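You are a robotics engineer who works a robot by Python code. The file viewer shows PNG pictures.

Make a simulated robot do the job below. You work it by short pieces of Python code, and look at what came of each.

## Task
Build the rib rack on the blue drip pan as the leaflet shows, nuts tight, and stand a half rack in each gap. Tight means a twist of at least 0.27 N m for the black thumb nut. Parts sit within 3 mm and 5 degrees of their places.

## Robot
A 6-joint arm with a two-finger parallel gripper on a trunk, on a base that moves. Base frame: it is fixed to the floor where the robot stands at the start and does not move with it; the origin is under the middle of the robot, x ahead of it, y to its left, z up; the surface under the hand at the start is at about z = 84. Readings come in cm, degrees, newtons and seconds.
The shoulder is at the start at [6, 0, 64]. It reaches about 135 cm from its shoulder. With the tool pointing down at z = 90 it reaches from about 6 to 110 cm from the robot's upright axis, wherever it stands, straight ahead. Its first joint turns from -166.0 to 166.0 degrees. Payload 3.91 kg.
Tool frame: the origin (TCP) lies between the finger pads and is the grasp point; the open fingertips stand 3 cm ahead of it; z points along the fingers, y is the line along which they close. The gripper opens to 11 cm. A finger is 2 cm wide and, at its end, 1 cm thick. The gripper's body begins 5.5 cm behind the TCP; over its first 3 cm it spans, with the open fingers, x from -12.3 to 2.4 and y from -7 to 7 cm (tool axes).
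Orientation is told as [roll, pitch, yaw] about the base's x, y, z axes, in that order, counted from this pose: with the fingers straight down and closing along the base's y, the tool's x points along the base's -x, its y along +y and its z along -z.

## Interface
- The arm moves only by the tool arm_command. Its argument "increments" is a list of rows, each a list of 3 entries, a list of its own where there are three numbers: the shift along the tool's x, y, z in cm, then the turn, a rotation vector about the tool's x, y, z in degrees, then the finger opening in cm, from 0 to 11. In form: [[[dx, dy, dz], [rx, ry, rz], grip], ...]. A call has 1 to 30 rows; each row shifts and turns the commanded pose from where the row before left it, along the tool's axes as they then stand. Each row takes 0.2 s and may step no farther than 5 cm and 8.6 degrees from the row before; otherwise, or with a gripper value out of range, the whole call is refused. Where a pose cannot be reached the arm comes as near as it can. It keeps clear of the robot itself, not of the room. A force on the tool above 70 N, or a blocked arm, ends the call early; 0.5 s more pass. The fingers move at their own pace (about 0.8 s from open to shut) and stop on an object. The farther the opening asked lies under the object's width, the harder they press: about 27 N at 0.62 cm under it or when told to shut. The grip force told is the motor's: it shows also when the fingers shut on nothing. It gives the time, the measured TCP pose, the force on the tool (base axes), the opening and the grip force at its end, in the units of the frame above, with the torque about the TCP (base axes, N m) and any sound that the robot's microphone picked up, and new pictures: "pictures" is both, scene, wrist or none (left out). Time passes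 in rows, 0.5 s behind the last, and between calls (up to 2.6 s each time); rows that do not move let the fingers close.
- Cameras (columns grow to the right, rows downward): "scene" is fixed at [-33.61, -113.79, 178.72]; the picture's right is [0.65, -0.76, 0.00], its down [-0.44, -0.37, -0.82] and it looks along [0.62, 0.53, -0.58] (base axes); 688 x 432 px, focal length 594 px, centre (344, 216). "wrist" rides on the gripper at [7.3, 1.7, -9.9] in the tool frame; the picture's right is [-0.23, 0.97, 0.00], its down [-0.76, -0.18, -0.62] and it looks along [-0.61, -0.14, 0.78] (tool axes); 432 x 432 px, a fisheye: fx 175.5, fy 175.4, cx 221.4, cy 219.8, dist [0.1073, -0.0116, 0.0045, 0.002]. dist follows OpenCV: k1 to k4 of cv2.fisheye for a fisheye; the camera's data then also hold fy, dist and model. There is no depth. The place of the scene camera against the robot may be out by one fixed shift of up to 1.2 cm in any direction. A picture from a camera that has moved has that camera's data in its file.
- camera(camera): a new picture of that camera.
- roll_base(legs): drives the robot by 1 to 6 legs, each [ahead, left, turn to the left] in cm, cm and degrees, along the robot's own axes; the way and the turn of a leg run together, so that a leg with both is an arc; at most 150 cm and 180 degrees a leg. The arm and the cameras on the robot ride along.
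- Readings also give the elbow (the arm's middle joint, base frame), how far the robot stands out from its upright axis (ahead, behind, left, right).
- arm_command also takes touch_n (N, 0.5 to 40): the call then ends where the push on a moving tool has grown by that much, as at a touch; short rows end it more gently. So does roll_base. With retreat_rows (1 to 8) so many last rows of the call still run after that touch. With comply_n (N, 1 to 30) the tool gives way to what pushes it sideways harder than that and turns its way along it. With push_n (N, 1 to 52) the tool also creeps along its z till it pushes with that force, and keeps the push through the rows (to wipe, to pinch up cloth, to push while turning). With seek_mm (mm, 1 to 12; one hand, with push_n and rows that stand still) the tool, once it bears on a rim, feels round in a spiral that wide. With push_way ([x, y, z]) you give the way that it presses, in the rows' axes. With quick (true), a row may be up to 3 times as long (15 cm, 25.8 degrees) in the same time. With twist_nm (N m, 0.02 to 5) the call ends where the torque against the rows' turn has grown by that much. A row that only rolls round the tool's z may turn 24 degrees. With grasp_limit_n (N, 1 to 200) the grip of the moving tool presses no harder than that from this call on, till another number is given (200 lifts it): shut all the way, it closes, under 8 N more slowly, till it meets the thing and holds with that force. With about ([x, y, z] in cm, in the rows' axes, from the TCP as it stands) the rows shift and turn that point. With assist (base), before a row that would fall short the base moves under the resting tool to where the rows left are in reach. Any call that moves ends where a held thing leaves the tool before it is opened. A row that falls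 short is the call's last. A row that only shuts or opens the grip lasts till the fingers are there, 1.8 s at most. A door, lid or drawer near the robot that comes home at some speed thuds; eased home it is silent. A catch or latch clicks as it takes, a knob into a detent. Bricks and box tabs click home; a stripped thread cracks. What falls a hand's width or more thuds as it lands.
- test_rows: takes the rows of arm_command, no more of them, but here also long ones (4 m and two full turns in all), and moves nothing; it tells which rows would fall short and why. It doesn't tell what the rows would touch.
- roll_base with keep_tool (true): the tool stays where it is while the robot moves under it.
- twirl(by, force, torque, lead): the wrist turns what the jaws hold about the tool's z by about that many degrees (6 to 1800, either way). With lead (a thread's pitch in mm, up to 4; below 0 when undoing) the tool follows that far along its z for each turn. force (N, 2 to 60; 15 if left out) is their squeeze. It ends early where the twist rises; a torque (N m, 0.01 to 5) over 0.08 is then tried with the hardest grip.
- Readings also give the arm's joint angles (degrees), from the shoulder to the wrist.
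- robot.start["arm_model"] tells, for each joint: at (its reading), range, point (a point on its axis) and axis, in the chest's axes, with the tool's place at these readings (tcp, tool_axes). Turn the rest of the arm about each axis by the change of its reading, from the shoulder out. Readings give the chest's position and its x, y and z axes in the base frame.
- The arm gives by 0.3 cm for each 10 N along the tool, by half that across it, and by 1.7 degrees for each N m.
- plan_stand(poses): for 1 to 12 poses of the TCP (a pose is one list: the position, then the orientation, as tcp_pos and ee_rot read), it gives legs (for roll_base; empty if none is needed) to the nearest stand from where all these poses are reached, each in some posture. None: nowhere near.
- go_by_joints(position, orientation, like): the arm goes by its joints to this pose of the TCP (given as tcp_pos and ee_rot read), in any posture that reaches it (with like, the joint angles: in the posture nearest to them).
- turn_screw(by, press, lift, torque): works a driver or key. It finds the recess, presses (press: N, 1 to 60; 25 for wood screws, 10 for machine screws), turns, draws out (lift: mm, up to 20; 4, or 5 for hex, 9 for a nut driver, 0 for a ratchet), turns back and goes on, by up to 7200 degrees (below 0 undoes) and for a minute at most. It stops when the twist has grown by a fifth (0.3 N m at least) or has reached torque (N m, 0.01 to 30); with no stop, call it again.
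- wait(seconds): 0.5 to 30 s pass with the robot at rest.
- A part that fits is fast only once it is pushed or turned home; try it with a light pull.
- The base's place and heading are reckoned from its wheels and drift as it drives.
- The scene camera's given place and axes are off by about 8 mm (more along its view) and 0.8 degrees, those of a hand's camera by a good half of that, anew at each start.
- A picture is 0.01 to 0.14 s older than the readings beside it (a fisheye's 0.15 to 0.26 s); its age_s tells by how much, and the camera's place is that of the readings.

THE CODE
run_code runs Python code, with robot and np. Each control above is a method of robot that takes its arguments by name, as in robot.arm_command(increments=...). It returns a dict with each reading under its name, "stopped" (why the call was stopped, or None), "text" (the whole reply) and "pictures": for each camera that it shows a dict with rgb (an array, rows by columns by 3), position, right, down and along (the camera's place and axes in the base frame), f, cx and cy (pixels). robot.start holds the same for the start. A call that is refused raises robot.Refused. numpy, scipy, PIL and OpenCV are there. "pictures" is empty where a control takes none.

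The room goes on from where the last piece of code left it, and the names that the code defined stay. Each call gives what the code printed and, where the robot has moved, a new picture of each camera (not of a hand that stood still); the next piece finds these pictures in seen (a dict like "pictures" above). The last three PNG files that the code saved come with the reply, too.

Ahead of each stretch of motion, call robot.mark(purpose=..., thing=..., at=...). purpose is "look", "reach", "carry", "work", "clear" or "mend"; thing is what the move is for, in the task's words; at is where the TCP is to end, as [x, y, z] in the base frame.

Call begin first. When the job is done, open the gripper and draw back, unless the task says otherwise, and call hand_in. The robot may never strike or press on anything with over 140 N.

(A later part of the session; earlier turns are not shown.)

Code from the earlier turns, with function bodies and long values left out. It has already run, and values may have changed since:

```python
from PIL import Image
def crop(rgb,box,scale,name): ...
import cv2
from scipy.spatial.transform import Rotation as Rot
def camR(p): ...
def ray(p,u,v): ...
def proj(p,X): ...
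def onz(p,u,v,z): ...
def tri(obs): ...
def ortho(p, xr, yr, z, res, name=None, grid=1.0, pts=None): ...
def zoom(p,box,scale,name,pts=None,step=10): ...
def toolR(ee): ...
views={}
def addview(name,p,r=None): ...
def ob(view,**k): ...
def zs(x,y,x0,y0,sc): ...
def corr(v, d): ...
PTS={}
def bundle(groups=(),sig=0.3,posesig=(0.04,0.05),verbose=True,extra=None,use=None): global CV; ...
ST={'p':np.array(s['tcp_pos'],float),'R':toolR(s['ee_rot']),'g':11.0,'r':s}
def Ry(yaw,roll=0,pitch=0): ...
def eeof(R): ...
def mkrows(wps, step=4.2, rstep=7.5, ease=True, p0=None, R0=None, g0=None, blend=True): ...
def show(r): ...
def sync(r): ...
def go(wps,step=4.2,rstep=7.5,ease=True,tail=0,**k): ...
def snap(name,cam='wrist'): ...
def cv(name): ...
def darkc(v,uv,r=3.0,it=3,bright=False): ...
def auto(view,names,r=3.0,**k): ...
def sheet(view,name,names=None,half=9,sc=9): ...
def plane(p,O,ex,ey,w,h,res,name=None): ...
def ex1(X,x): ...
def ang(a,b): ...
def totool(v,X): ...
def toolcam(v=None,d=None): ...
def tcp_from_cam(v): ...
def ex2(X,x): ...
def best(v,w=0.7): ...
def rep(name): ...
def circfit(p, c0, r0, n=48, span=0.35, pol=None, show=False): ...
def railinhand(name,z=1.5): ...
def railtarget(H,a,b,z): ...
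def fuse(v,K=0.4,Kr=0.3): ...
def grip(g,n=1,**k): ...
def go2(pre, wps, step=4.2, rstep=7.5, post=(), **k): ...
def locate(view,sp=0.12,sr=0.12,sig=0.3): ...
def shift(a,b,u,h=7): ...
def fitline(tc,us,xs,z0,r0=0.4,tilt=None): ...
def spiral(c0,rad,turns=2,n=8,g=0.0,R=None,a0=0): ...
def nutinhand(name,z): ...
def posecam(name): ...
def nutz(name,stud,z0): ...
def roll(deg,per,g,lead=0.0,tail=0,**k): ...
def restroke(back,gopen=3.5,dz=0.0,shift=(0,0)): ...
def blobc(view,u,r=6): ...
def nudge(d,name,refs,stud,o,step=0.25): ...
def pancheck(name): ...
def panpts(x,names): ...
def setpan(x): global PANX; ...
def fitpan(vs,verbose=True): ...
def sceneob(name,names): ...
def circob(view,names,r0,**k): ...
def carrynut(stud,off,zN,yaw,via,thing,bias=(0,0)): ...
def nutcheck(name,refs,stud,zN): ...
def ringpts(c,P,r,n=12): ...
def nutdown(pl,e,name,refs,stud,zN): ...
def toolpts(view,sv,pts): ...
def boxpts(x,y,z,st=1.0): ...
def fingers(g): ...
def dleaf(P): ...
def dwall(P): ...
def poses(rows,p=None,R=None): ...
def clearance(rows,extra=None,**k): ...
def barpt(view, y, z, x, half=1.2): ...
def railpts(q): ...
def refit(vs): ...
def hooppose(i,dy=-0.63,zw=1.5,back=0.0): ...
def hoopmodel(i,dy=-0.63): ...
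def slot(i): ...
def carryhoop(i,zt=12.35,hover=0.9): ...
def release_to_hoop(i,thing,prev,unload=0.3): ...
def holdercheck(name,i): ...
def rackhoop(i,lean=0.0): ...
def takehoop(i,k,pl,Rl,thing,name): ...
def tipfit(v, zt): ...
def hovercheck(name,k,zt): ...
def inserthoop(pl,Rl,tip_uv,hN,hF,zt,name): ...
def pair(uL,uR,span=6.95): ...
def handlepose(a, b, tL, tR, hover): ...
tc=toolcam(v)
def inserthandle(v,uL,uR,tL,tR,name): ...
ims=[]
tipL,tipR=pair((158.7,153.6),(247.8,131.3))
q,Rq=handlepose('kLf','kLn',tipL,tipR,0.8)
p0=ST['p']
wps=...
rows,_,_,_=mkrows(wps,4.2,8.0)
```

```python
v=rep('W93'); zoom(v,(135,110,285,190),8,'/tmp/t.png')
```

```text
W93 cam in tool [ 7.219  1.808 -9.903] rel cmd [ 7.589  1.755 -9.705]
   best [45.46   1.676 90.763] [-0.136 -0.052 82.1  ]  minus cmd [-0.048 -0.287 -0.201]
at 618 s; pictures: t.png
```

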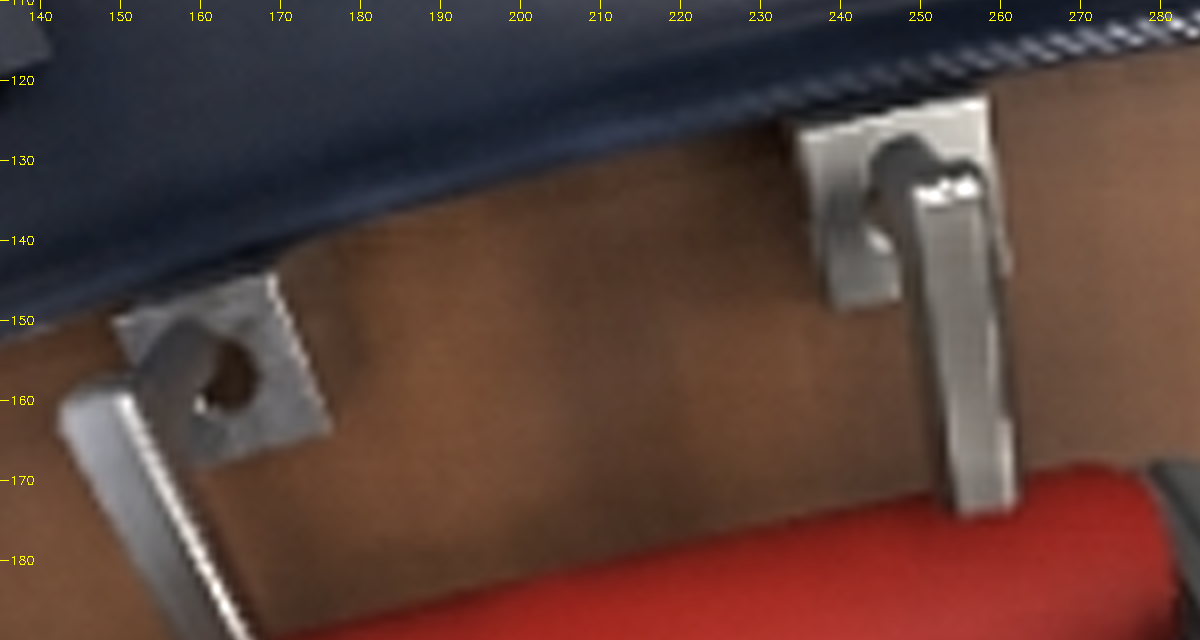

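```python
pb,Rb=best(v); uL,uR=(162.6,156.8),(248.5,135.3)
hL,hR=pair(uL,uR); print(hL,hR,pb[2]-86.715)
z=0.5*(pb[2]-86.715+hL[2]); hL,hR=onz(tc,*uL,z),onz(tc,*uR,z); print(hL-tipL,hR-tipR)
print(pb+Rb@hL,pb+Rb@hR,PTS['kLf'],PTS['kLn'])
```

```text
[ 3.748 -3.442  3.85 ] [3.742 3.509 3.85 ] 4.0484629330703825
[-0.449 -0.002  0.499] [-0.415  0.051  0.499]
[48.408 -2.49  86.819] [41.473 -1.522 86.803] [48.381 -2.633 86.715] [41.498 -1.671 86.715]
at 618 s; pictures: none, as the robot has not moved
```

```python
d=(hL+hR-tipL-tipR)/2; tgt=pb+Rb@[d[0],d[1],0.25]
ST['p']=ST['p']+0.4*(pb-ST['p'])
robot.mark(purpose='carry',thing='second red handle',at=(tgt+[0,0,-1.9]).tolist())
r=go([(tgt,None,0.0)],step=0.15,ease=False,touch_n=4,tail=2)
```

```text
t 619.7 tcp [45.36, 2.01, 90.39] rot [-0.1, 0.1, 82.1] F [-0.9, 0.1, -0.4] T [-0.01, 0.01, -0.01] gap 9.91 gf 26.5 stop None
   > mean force: [-0.12, 0.0, -0.49]
   > joints allow a turn about the tool's z of: [250.0, -90.0]
   err [-0.136 -0.097 -0.124] [-0.113 -0.085  0.057] joints [-2.9, -18.7, 0.0, 124.6, 0.0, 73.8, -79.3]
at 620 s; pictures: scene, wrist
```

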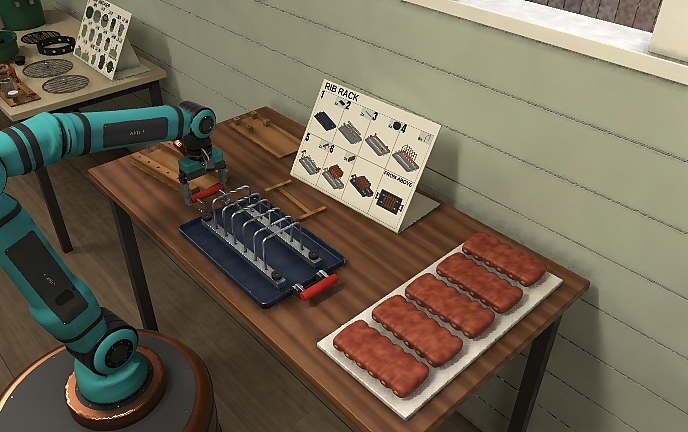

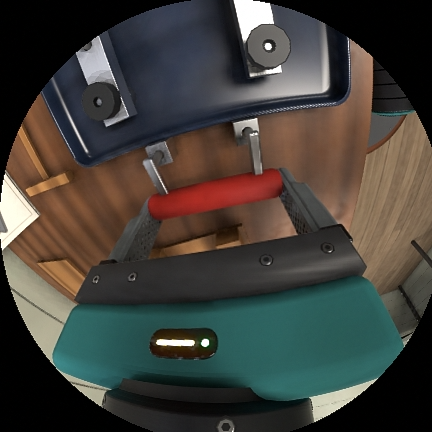

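```python
v=rep('W94'); zoom(v,(135,110,285,190),8,'/tmp/t.png')
```

```text
W94 cam in tool [ 7.307  1.586 -9.77 ] rel cmd [ 7.406  1.717 -9.656]
   best [45.44   2.022 90.295] [-0.1   -0.006 82.123]  minus cmd [-0.056 -0.085 -0.219]
at 620 s; pictures: t.png
```

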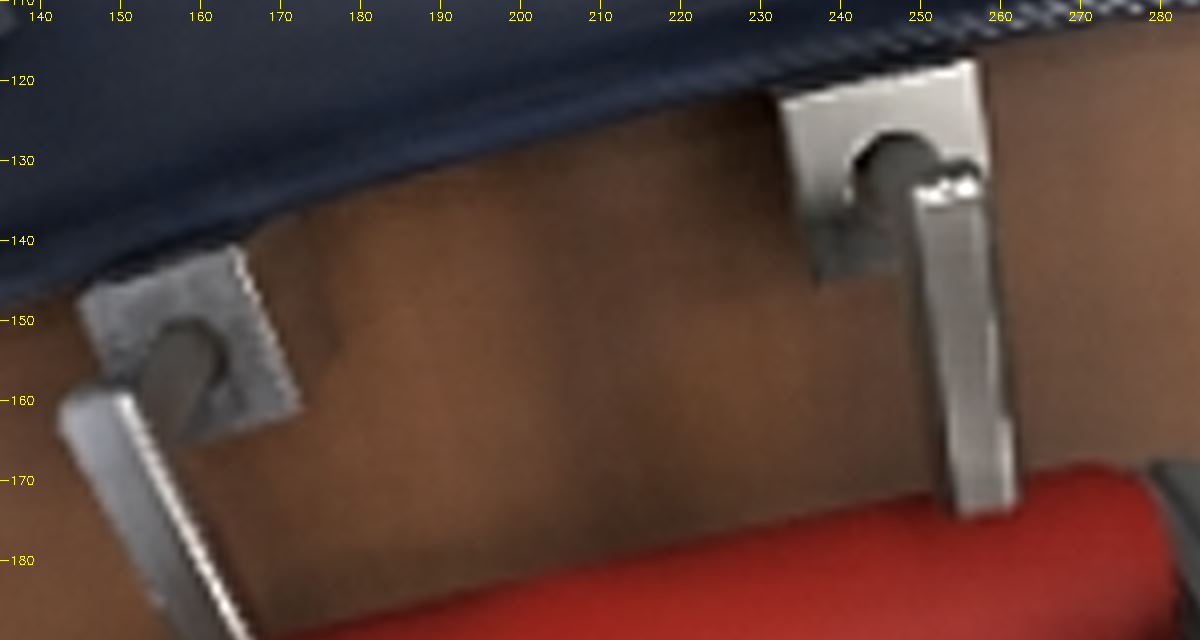

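```python
ST['p'],ST['R']=best(v)
robot.mark(purpose='work',thing='second red handle',at=(ST['p']+[0,0,-1.75]).tolist())
r=go([(ST['p']+[0.03,0,-2.5],None,0.0)],step=0.15,ease=False,touch_n=12,tail=2)
```

```text
t 623.8 tcp [45.57, 2.04, 88.66] rot [-0.2, 0.4, 82.4] F [2.1, -0.6, -0.3] T [0.07, -0.04, 0.06] gap 9.91 gf 26.6 stop stopped in row 18: the force on the tool changed by as much as was asked; the commanded pose now lies on the row's line, as far along as the tool got
   > joints allow a turn about the tool's z of: [250.0, -90.0]
   > stopped in row 18: the force on the tool changed by as much as was asked; the commanded pose now lies on the row's line, as far along as the tool got
at 624 s; pictures: scene, wrist
```

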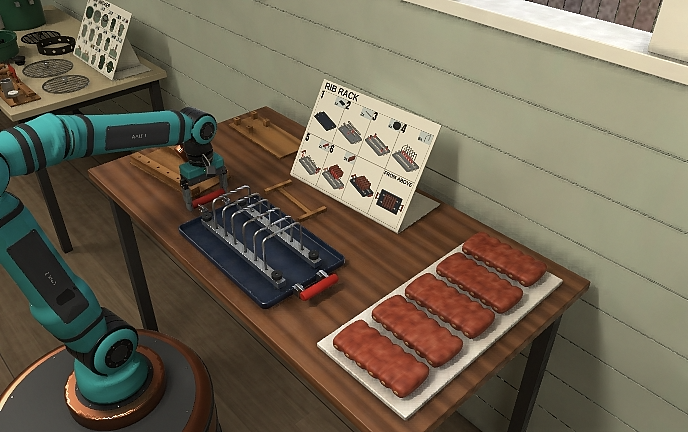

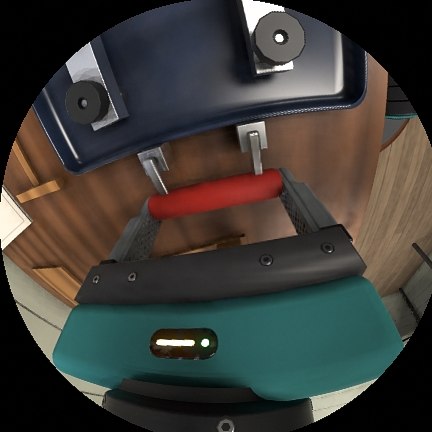

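```python
v=rep('W95')
ims=[]
for n in ['W89','W95']:
    zoom(views[n],(130,110,290,200),7,'/tmp/t.png'); ims.append(np.array(Image.open('/tmp/t.png')))
Image.fromarray(np.vstack(ims)).save('/tmp/t.png')
```

```text
W95 cam in tool [ 7.322  1.702 -9.765] rel cmd [ 7.322  1.702 -9.765]
   best [45.573  2.044 88.557] [-0.193  0.338 82.353]  minus cmd [ 0.003  0.004 -0.103]
at 624 s; pictures: t.png
```

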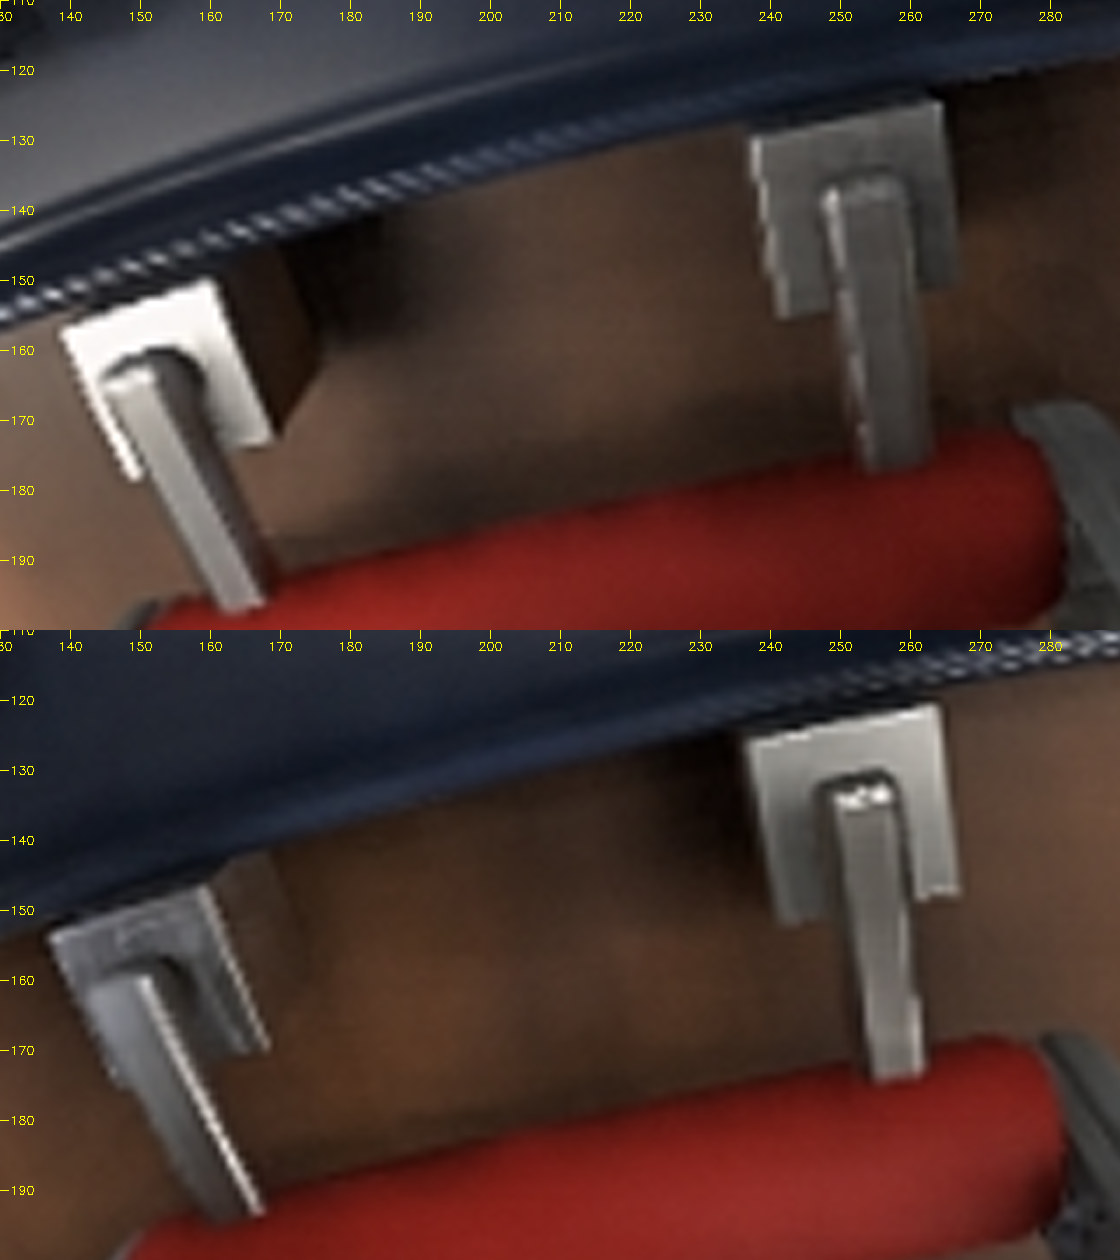

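```python
# average several scene pictures of the ribs
sn=[n for n in views if views[n]['kind']=='scene']; print(sn)
avg=np.mean([views[n]['rgb'].astype(float) for n in ['S0','S80','S85','S90']],0)
SA=avg.astype(np.uint8)
zoom(SA,(305,220,575,425),5,'/tmp/a.png',step=20)
# which wrist views see the ribs best
for n,v in views.items():
    if v['kind']=='wrist':
        try:
            c=cv(n); uv=proj(c,np.array([[32,-68,87],[53,-71,87],[75,-72,87]]))
            ok=[(np.hypot(u[0]-221,u[1]-220)<215 and 0<u[0]<432 and 0<u[1]<432 and not (u[1]>240 and 60<u[0]<400)) for u in uv]
            if any(ok): print(n,np.round(v['tcp'],0),np.round(uv).tolist(),ok)
        except Exception as e: print(n,e)
```

```text
['S0', 'S5', 'S6', 'S7', 'S11', 'S12', 'S13', 'S14', 'S16', 'S17', 'S24', 'S25', 'S28', 'S29', 'S30', 'S37', 'S38', 'S40', 'S43', 'S48', 'S54', 'S55', 'S58', 'S59', 'S60', 'S62', 'S64', 'S66', 'S68', 'S72', 'S76', 'S80', 'S85', 'S88', 'S90']
W0 [ 55.  35. 108.] [[-49.0, 187.0], [-18.0, 228.0], [15.0, 262.0]] [np.False_, np.False_, True]
W7 [ 36. -22.  88.] [[263.0, 345.0], [338.0, 331.0], [404.0, 307.0]] [False, False, True]
W8 [ 36. -22.  89.] [[263.0, 345.0], [338.0, 331.0], [404.0, 308.0]] [False, False, True]
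W56 [ 52.  11. 101.] [[-69.0, 195.0], [-24.0, 248.0], [21.0, 288.0]] [np.False_, np.False_, True]
W59 [ 41. -33. 100.] [[34.0, 192.0], [92.0, 263.0], [142.0, 305.0]] [True, False, False]
W60 [ 41. -33.  97.] [[21.0, 203.0], [86.0, 275.0], [139.0, 315.0]] [True, False, False]
W61 [ 41. -33.  97.] [[21.0, 202.0], [86.0, 275.0], [139.0, 315.0]] [True, False, False]
W64 [ 42. -29. 100.] [[24.0, 197.0], [82.0, 264.0], [132.0, 304.0]] [True, False, False]
W65 [ 41. -29.  97.] [[12.0, 207.0], [76.0, 274.0], [129.0, 313.0]] [True, False, False]
W68 [ 42. -25. 100.] [[16.0, 202.0], [72.0, 265.0], [122.0, 304.0]] [True, False, False]
W72 [ 42. -20. 100.] [[10.0, 207.0], [64.0, 266.0], [113.0, 304.0]] [True, False, False]
W73 [ 42. -20.  97.] [[0.0, 215.0], [58.0, 275.0], [110.0, 313.0]] [np.False_, True, False]
W76 [ 43. -16. 100.] [[3.0, 210.0], [55.0, 266.0], [104.0, 304.0]] [np.False_, True, False]
W77 [ 43. -16.  97.] [[-6.0, 219.0], [51.0, 276.0], [101.0, 313.0]] [np.False_, True, False]
W80 [ 44. -12. 100.] [[-3.0, 212.0], [48.0, 266.0], [96.0, 303.0]] [np.False_, True, False]
W81 [ 44. -12.  97.] [[-10.0, 222.0], [44.0, 276.0], [93.0, 311.0]] [np.False_, True, False]
at 624 s; pictures: a.png
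```

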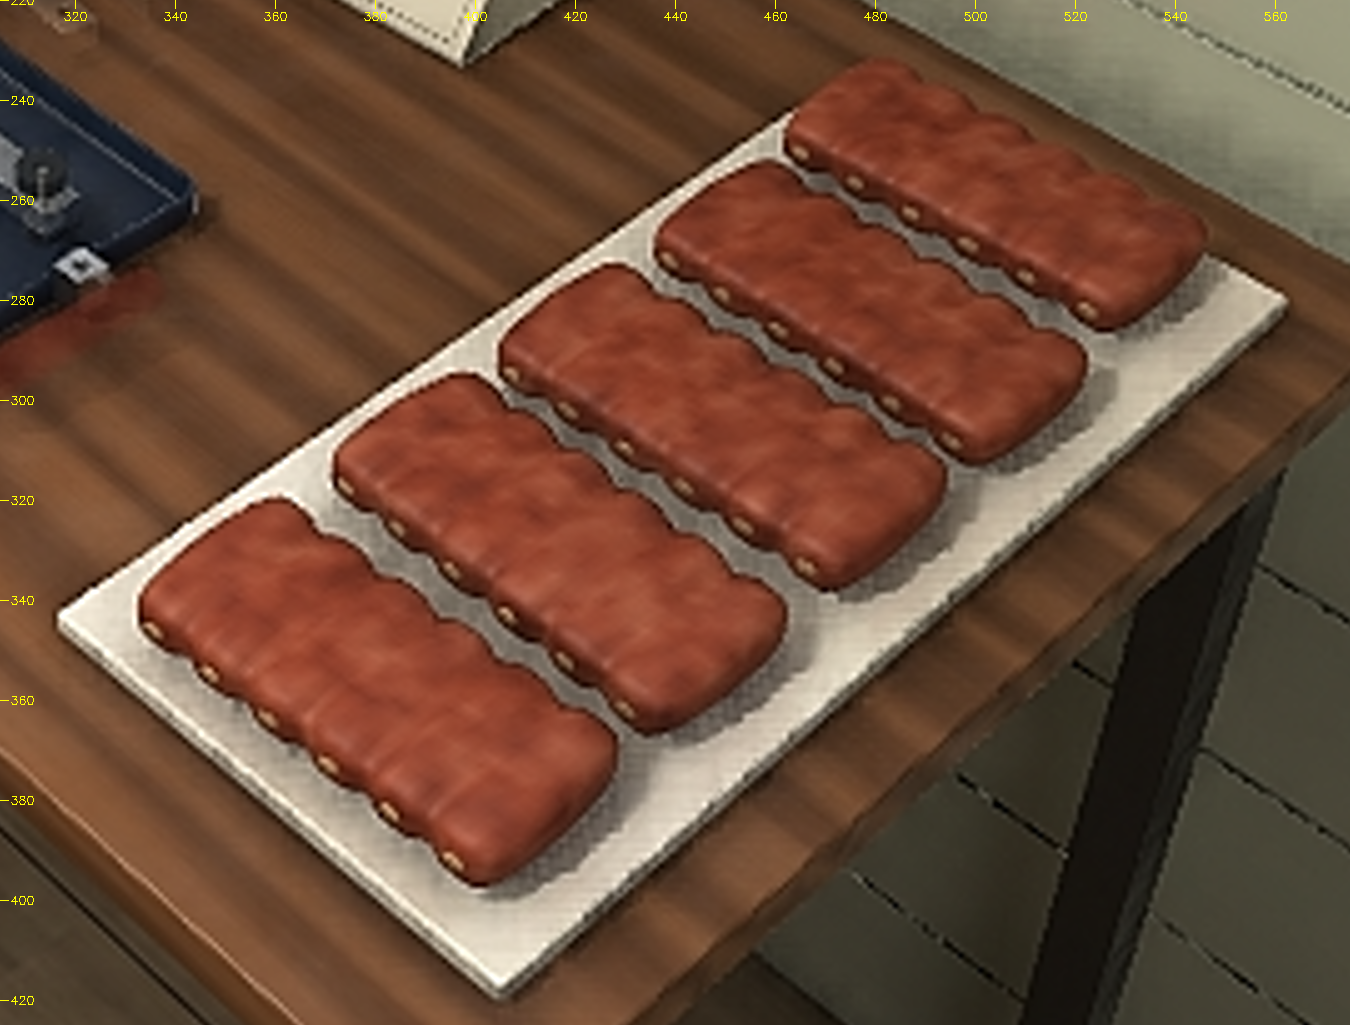

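```python
cS=cv('S0'); cS=dict(cS); cS['rgb']=SA
ortho(cS,(20,90),(-92,-54),87.2,14,'/tmp/a.png',grid=5)
Image.fromarray(np.hstack([cv2.resize(views[n]['rgb'],(864,864),interpolation=cv2.INTER_CUBIC) for n in ['W11','W46']])).save('/tmp/b.png')
Image.fromarray(np.hstack([cv2.resize(views[n]['rgb'],(864,864),interpolation=cv2.INTER_CUBIC) for n in ['W59','W12']])).save('/tmp/c.png')
```

```text
at 624 s; pictures: a.png, b.png, c.png
```

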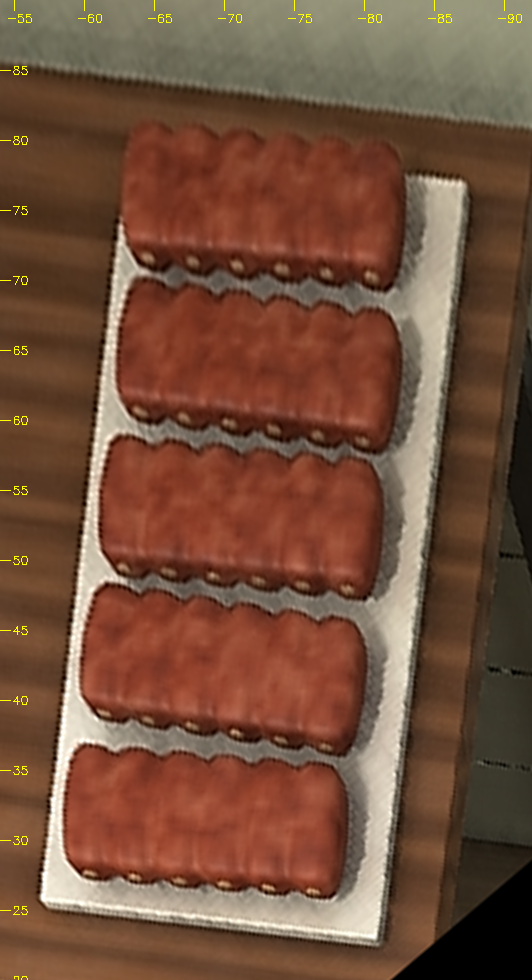

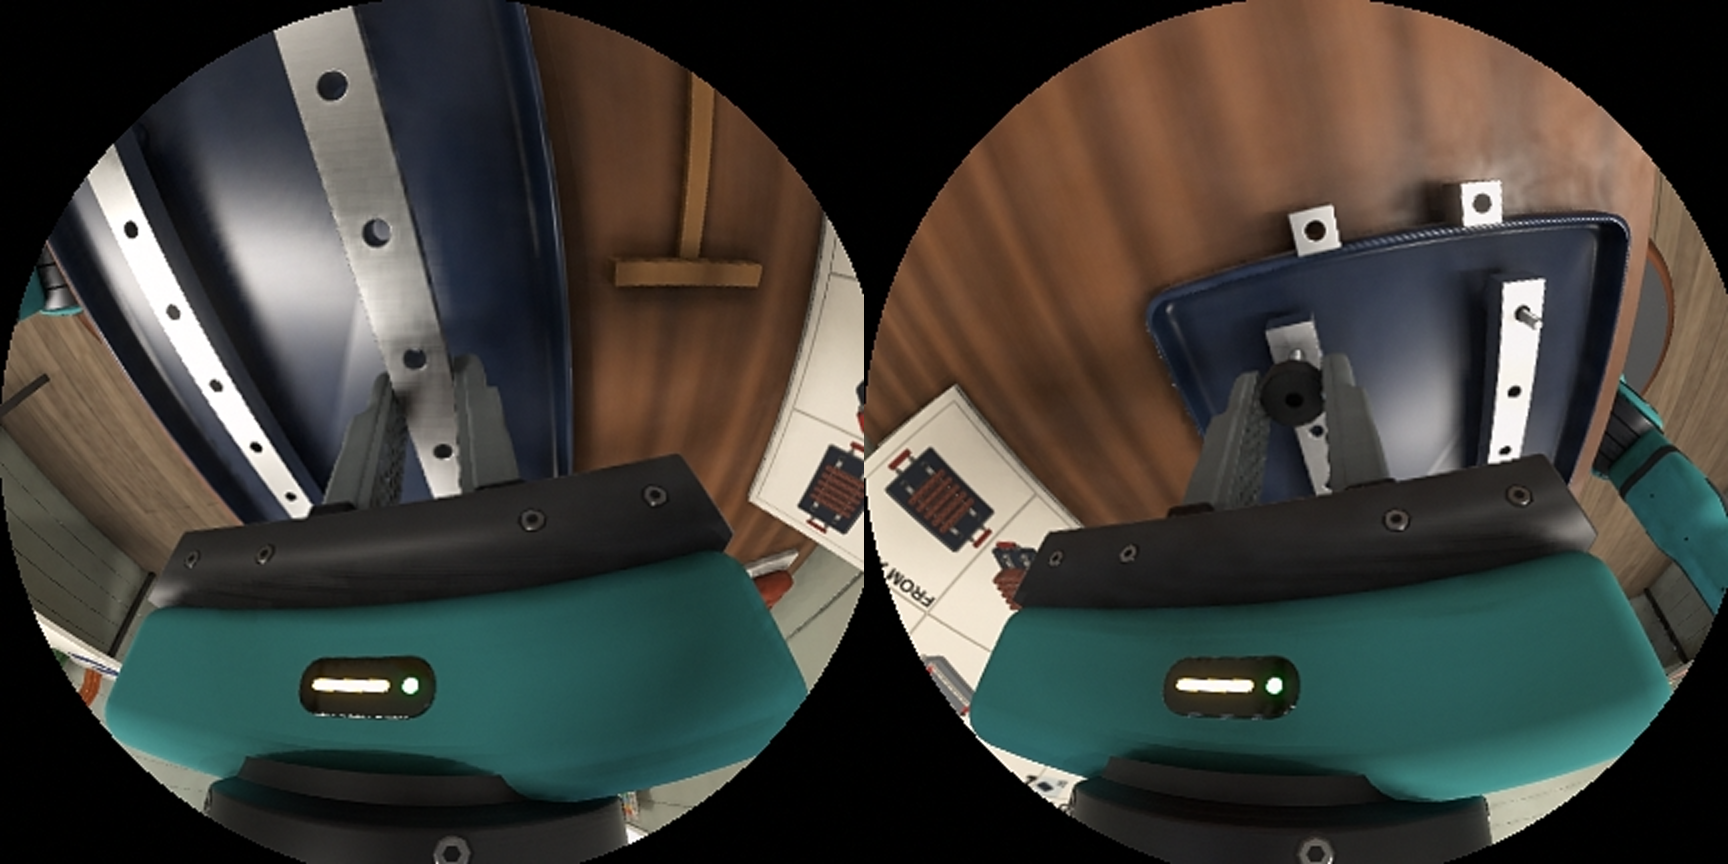

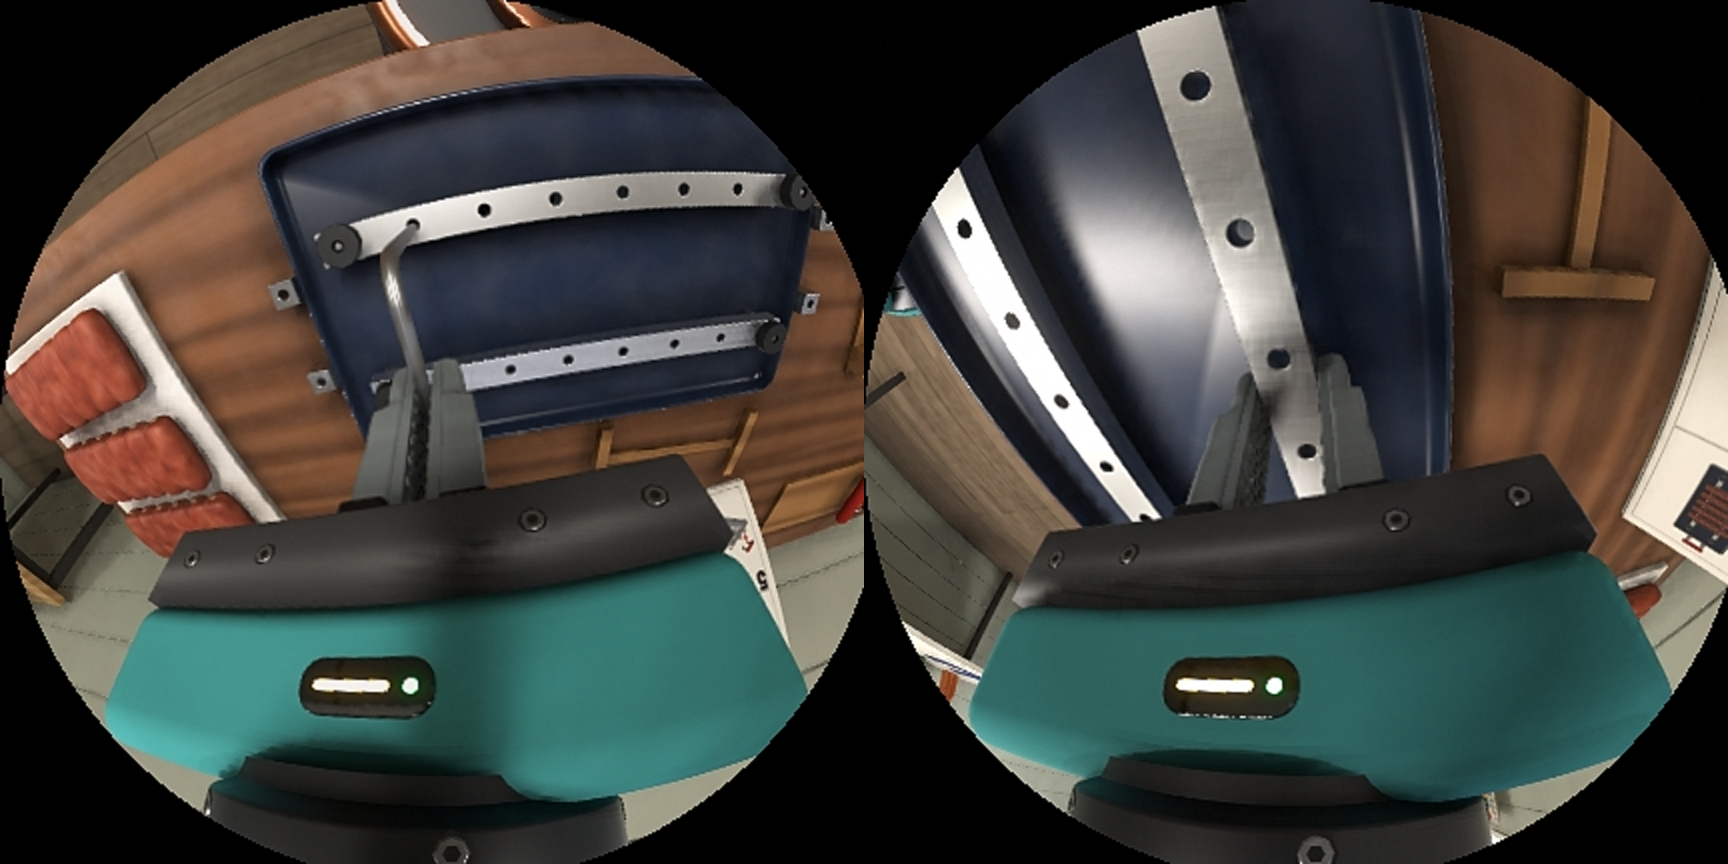

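```python
free=[n for n in sn if n in ('S0','S85','S90','S13','S14','S16','S17','S24','S25','S54','S55','S58')]
med=np.median([views[n]['rgb'].astype(float) for n in sn],0).astype(np.uint8)
zoom(med,(295,140,435,235),9,'/tmp/a.png',step=20)
# list wrist views that see the lower leaflet panels
O=np.array([72.2,-3.3,84.5]); E=np.array([70.3,-44.7,84.5]); up=np.array([87.2-71.2,-0.7,110.3-84.5]); up/=np.linalg.norm(up); ex=(E-O)/np.linalg.norm(E-O)
good=[]
for n,v in views.items():
    if v['kind']=='wrist':
        c=cv(n); P=np.array([O+ex*a+up*6.5 for a in (15.5,26,36)]); uv=proj(c,P)
        ok=[(np.hypot(u[0]-221,u[1]-220)<215 and 0<u[0]<432 and 0<u[1]<432 and not (u[1]>235+ (365-u[0])*0.13 and 55<u[0]<385)) for u in uv]
        if any(ok): good.append((n,[int(bool(o)) for o in ok],np.round(np.linalg.norm(P-c['position'],axis=1)).tolist()))
print(good)
```

```text
[('W0', [1, 1, 1], [68.0, 77.0, 86.0]), ('W2', [1, 1, 1], [28.0, 32.0, 37.0]), ('W3', [1, 0, 0], [21.0, 28.0, 36.0]), ('W4', [1, 0, 0], [18.0, 25.0, 34.0]), ('W9', [1, 0, 0], [17.0, 25.0, 34.0]), ('W10', [1, 0, 0], [14.0, 23.0, 32.0]), ('W11', [0, 0, 1], [27.0, 30.0, 35.0]), ('W12', [0, 0, 1], [27.0, 30.0, 35.0]), ('W24', [0, 1, 1], [31.0, 38.0, 45.0]), ('W25', [0, 1, 1], [31.0, 38.0, 45.0]), ('W46', [0, 0, 1], [43.0, 37.0, 34.0]), ('W47', [0, 0, 1], [43.0, 37.0, 34.0]), ('W52', [0, 1, 1], [51.0, 47.0, 44.0]), ('W53', [0, 1, 0], [51.0, 46.0, 44.0]), ('W57', [0, 0, 1], [46.0, 54.0, 62.0]), ('W62', [0, 0, 1], [50.0, 58.0, 66.0]), ('W63g', [0, 0, 1], [50.0, 57.0, 66.0]), ('W66', [0, 0, 1], [54.0, 62.0, 70.0]), ('W67g', [0, 0, 1], [53.0, 62.0, 70.0]), ('W70', [0, 1, 1], [58.0, 66.0, 75.0]), ('W71g', [0, 1, 1], [57.0, 66.0, 74.0]), ('W74', [0, 1, 1], [62.0, 70.0, 79.0]), ('W75g', [0, 1, 1], [61.0, 70.0, 78.0]), ('W78',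 [0, 1, 1], [66.0, 75.0, 83.0]), ('W79g', [1, 1, 0], [65.0, 74.0, 83.0])]
at 624 s; pictures: a.png
```

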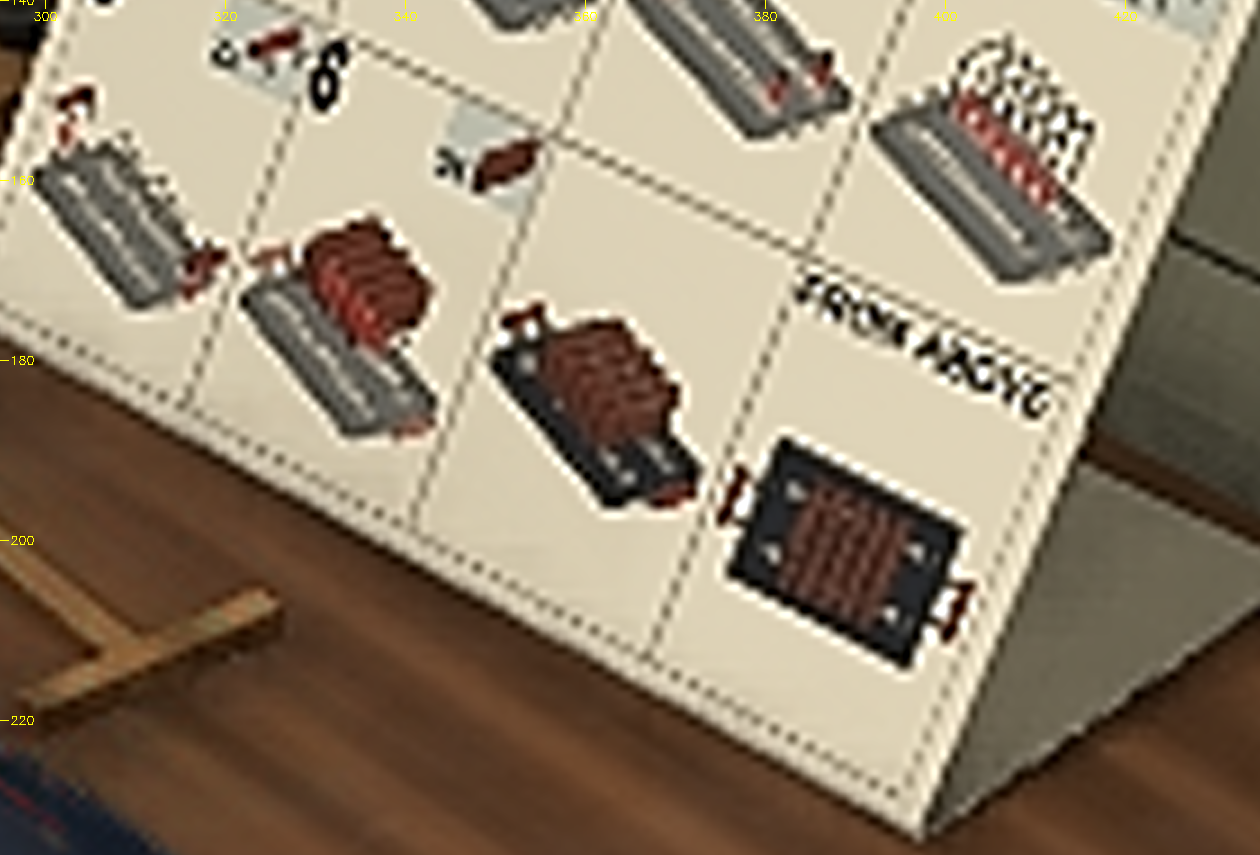

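```python
def leafpanel(n,a0,a1,res=32):
    return plane(cv(n),O+ex*a0+up*15,ex,-up,a1-a0,15,res)
Image.fromarray(np.vstack([leafpanel('W2',8,42,36),leafpanel('W24',8,42,36)])).save('/tmp/a.png')
Image.fromarray(np.vstack([np.hstack([leafpanel('W10',9,23,44),leafpanel('W9',9,23,44)]),np.hstack([leafpanel('W46',28,42,44),leafpanel('W11',28,42,44)])])).save('/tmp/b.png')
```

```text
at 624 s; pictures: a.png, b.png
```

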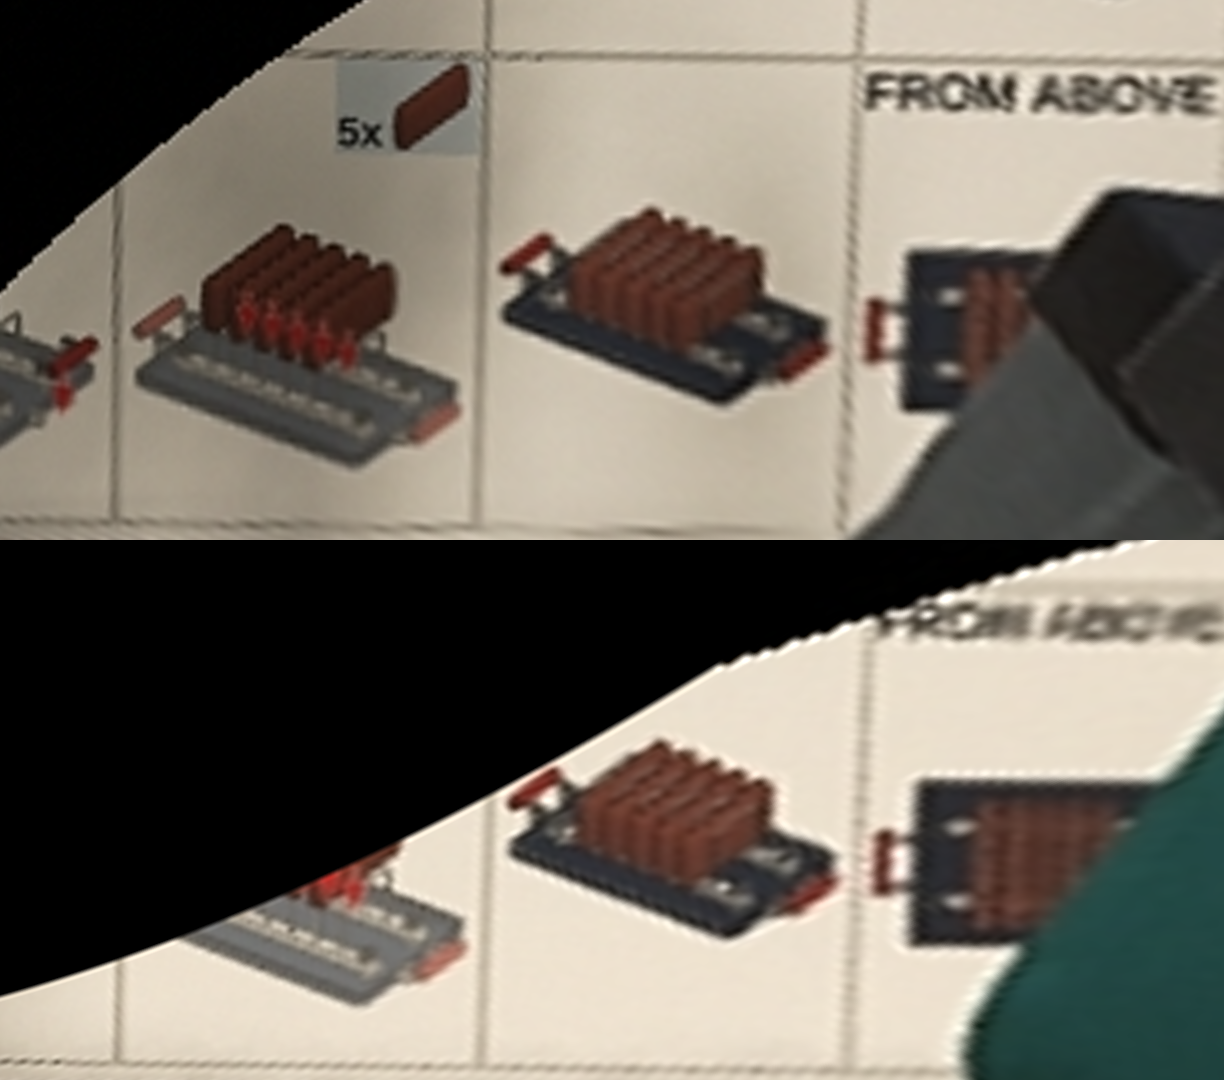

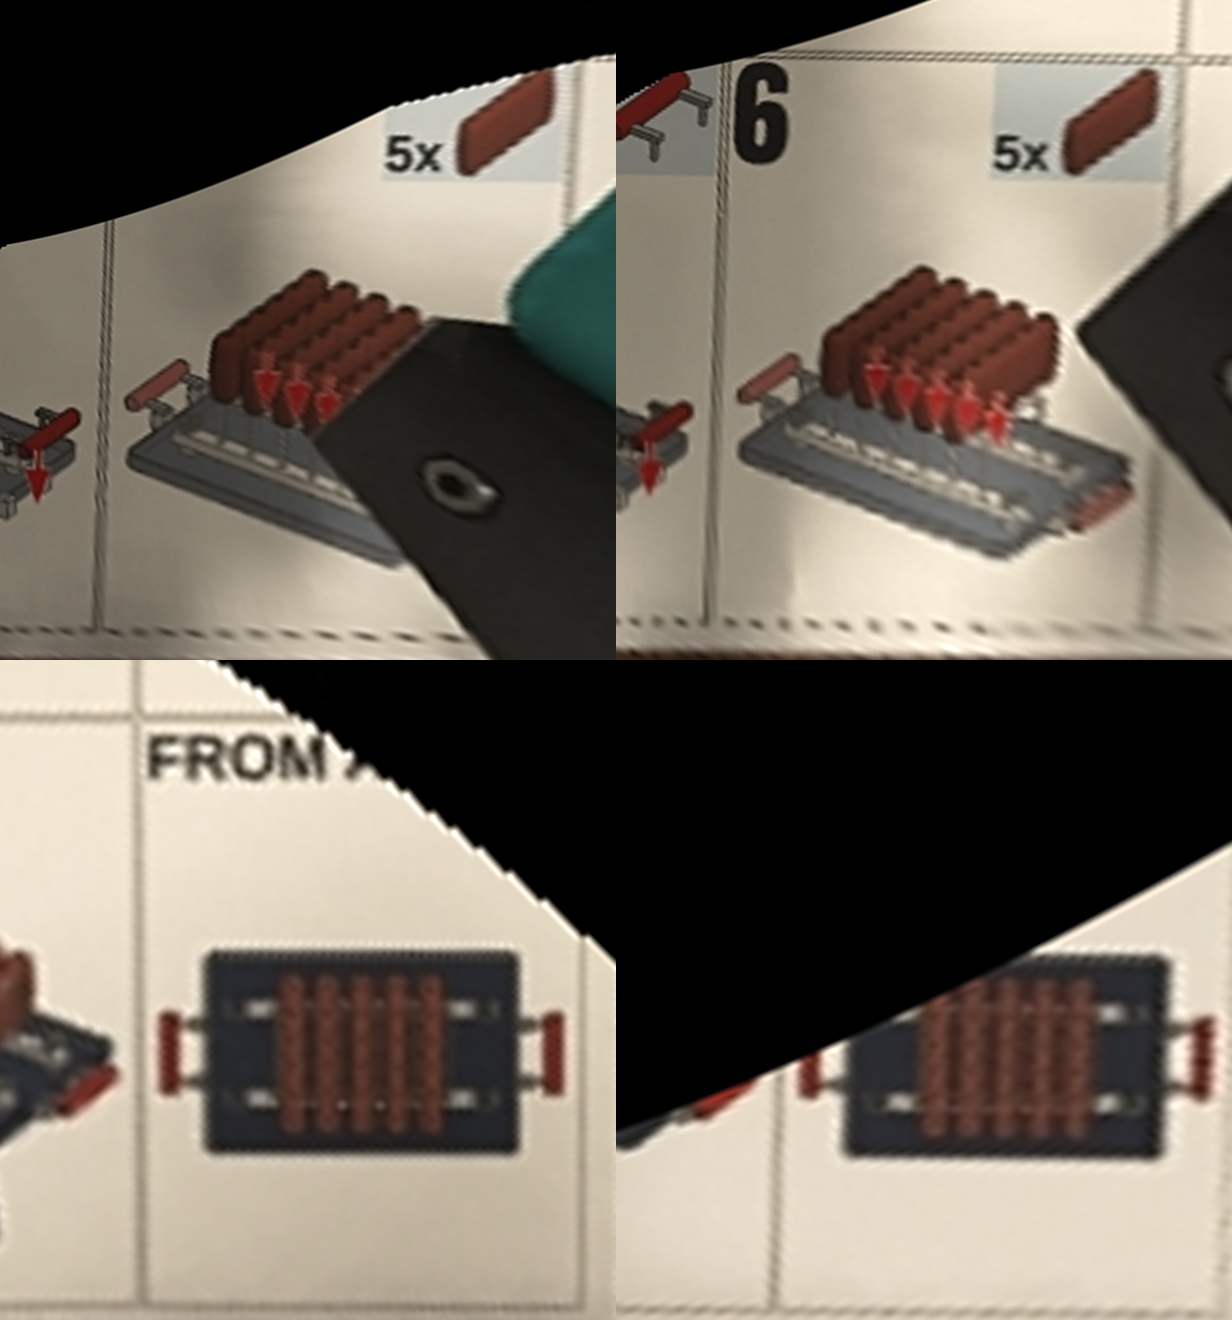

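```python
am=robot.start['arm_model']; print(am)
print(ST['r']['text'])
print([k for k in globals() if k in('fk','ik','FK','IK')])
```

```text
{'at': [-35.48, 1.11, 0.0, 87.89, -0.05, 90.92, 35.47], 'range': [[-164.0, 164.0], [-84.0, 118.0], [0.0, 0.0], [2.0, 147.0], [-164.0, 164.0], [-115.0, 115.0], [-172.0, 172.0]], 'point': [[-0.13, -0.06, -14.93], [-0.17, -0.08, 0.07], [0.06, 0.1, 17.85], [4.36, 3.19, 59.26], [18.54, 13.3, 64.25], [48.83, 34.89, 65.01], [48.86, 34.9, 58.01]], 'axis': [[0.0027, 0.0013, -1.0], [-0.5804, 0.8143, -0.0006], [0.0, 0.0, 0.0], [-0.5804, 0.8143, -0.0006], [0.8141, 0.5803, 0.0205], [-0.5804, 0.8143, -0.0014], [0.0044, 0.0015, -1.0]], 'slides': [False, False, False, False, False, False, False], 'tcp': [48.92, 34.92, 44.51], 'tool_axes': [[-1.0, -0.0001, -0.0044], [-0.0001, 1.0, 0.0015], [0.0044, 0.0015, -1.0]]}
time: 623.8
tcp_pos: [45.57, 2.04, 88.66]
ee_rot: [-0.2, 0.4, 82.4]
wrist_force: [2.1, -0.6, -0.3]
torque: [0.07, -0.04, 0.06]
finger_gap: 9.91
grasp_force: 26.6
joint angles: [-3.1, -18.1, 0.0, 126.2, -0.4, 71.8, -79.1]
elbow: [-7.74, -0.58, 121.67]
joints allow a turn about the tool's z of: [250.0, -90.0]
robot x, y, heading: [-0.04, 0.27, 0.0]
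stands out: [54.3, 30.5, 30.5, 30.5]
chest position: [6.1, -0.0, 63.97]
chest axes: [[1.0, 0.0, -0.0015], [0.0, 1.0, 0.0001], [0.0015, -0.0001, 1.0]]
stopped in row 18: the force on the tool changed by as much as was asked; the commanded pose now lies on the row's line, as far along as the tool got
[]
at 624 s; pictures: none, as the robot has not moved
```

```python
from scipy.optimize import least_squares
CH=np.array(ST['r']['chest position']); CA=np.array(ST['r']['chest axes']).T
aP=np.array(am['point']);aA=np.array(am['axis']);aq=np.array(am['at']);aRng=np.array(am['range'])
def fk(q,pts=False):
    Rm=np.eye(3);t=np.zeros(3);J=[]
    for i in range(7):
        J.append(CH+CA@(Rm@aP[i]+t))
        if i==2: continue
        Ri=Rot.from_rotvec(aA[i]/np.linalg.norm(aA[i])*np.radians(q[i]-aq[i])).as_matrix()
        t=Rm@(aP[i]-Ri@aP[i])+t; Rm=Rm@Ri
    p=CH+CA@(Rm@np.array(am['tcp'])+t); Rt=CA@Rm@np.array(am['tool_axes']).T
    return (p,Rt,np.array(J)) if pts else (p,Rt)
idx=[0,1,3,4,5,6]
def ik(p,R,q0):
    def f(x):
        q=np.zeros(7);q[idx]=x;a,b=fk(q); return np.r_[a-p,Rot.from_matrix(b@R.T).as_rotvec(degrees=True)*0.3]
    s=least_squares(f,np.array(q0)[idx]); q=np.zeros(7);q[idx]=s.x; return q,np.abs(s.fun).max()
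q0=np.array(ST['r']['joint angles']); a,b=fk(q0); print(a,eeof(b))
def track(wps,q0,p0,R0,verbose=True):
    rows,_,_,_=mkrows(wps,3,5,p0=p0,R0=R0,g0=11); p,R=p0.copy(),R0.copy(); Q=[]; q=q0
    for d,w,g in rows:
        p=p+R@np.array(d); R=R@Rot.from_rotvec(w,degrees=True).as_matrix(); q,e=ik(p,R,q); Q.append(q)
    Q=np.array(Q)
    if verbose: print('end',np.round(Q[-1]),'min',np.round(Q.min(0)),'max',np.round(Q.max(0)))
    return Q
for i in range(1,7): print(i,slot(i))
c6=(PTS['N6']+PTS['F6'])/2; c1=(PTS['N1']+PTS['F1'])/2
pv=np.r_[c6[:2],101.]; qv,_=ik(pv,Ry(-7.5),[35,-10,0,110,0,80,-27]); print(qv)
Q=track([(np.r_[c6[0]-0.5,c6[1]-4,97.],Ry(-7.5,90),11)],qv,pv,Ry(-7.5)); print(fk(Q[-1],True)[2])
pv=np.r_[c1[:2],101.]; qv,_=ik(pv,Ry(-7.5),[15,-10,0,110,0,80,-7]); print(qv)
Q=track([(np.r_[c1[0]+0.5,c1[1]+4,97.],Ry(-7.5,-90),11)],qv,pv,Ry(-7.5)); print(fk(Q[-1],True)[2])
```

```text
[45.308  1.886 88.77 ] [-0.232  0.262 82.319]
1 (array([ 43.684, -11.677,  86.913]), np.float64(-7.101171290600529))
2 (array([ 43.088, -15.918,  86.913]), np.float64(-7.101128637284059))
3 (array([ 42.491, -20.159,  86.913]), np.float64(-7.101085979949943))
4 (array([ 41.894, -24.4  ,  86.913]), np.float64(-7.101043318597636))
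5 (array([ 41.298, -28.642,  86.913]), np.float64(-7.101000653226543))
6 (array([ 40.701, -32.883,  86.913]), np.float64(-7.100957983836128))
[ 43.207 -11.303   0.    107.777  -0.109  83.527 -35.699]
end [ 61.  11.   0. 110.  55. 133. -45.] min [ 44. -11.   0. 105.   2.  85. -48.] max [ 61.  11.   0. 110.  55. 133. -37.]
[[  5.948  -0.059  49.04 ]
 [  5.929  -0.08   64.04 ]
 [  7.579  -3.112  81.484]
 [ 13.617 -14.151 121.29 ]
 [ 22.053 -29.358 116.213]
 [ 37.526 -57.208  97.   ]
 [ 38.439 -50.267  97.   ]]
[ 16.937 -19.439   0.    114.28   -0.1    85.207  -9.433]
end [-17. -10.   0. 133. -76. 111.  36.] min [-17. -20.   0. 115. -76.  84.  -8.] max [ 15. -10.   0. 133.  -3. 111.  36.]
[[  5.948  -0.059  49.04 ]
 [  5.93   -0.08   64.04 ]
 [  3.093  -0.979  81.572]
 [  0.82   -1.731 123.25 ]
 [ 17.212   3.386 117.478]
 [ 46.86   12.648  96.999]
 [ 45.946   5.708  97.   ]]
at 624 s; pictures: none, as the robot has not moved
```

```python
eu=(c1-c6)/np.linalg.norm(c1-c6)  # along the rails, to the left
for back in (3.9,7.5):
    Q=track([(np.r_[(c1+eu*back)[:2],97.],Ry(-7.1,-90),11)],qv,pv,Ry(-7.5))
pb,Rb=best(views['W95']); ST['p']=(ST['p']+pb)/2
H=np.array([31.6,-68.7,98.0]); RH=Ry(-95.5)
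wps=[(ST['p']+[0,0,5],None,11),(np.array([44,-4,102.]),Ry(55),11),(np.array([37,-42,103.]),Ry(-35),11),(H+[0.5,2,2],Ry(-92),10.2),(H,RH,10.2)]
rows,_,_,_=mkrows(wps,4.6,8.4,g0=11); clearance(rows); print(robot.test_rows(increments=rows[:30])['text'][:300])
r1,_,_,_=mkrows([(pv+[0,0,3],Ry(-7.5),11),(np.r_[(c1+eu*7.5)[:2],97.],Ry(-7.1,-90),11)],15,20); print(robot.test_rows(increments=r1)['text'][:400])
```

```text
end [-17. -10.   0. 133. -76. 110.  36.] min [-17. -20.   0. 115. -76.  84.  -8.] max [ 16. -10.   0. 133.  -2. 110.  36.]
end [-21.  -8.   0. 132. -73. 113.  37.] min [-21. -20.   0. 115. -73.  84.  -8.] max [ 15.  -8.   0. 132.  -2. 113.  37.]
rows 24 min leaflet 20.4 (row 0) wall 36.3 lowest 87.8
every row is in reach
every row is in reach
at 624 s; pictures: scene, wrist
```

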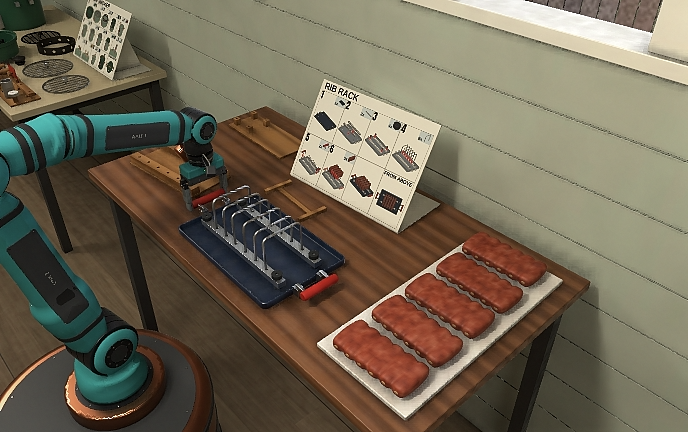

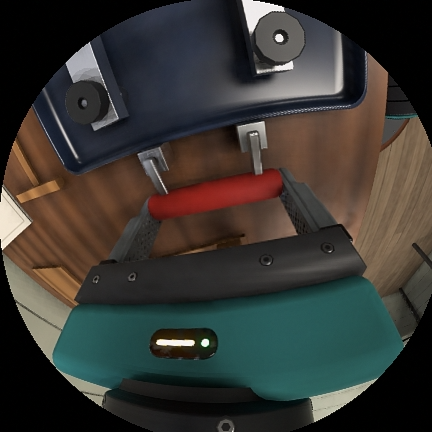

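```python
robot.mark(purpose='clear',thing='second red handle',at=(ST['p']+[0,0,5]).tolist())
r=go2([11,11],wps[:1],step=3.0,rstep=7.5,post=[])
robot.mark(purpose='reach',thing='first half rack',at=H.tolist())
r=go(wps[1:],4.6,8.4,tail=1)
```

```text
t 625.6 tcp [45.77, 1.94, 93.65] rot [-0.2, 0.4, 82.4] F [0.8, -1.0, -0.3] T [0.0, 0.02, 0.01] gap 10.99 gf 0.2 stop None
   > joints allow a turn about the tool's z of: [250.0, -90.0]
t 630.7 tcp [31.32, -68.78, 98.14] rot [-0.1, -0.1, -95.3] F [-0.4, 1.3, 0.5] T [0.02, -0.02, 0.03] gap 10.18 gf 0.2 stop None
   > joints allow a turn about the tool's z of: [140.0, -190.0]
   err [-0.28 -0.08  0.14] [-0.09   0.109  0.2  ] joints [69.8, 13.1, 0.0, 83.5, -0.1, 83.2, 25.5]
at 631 s; pictures: scene, wrist
```

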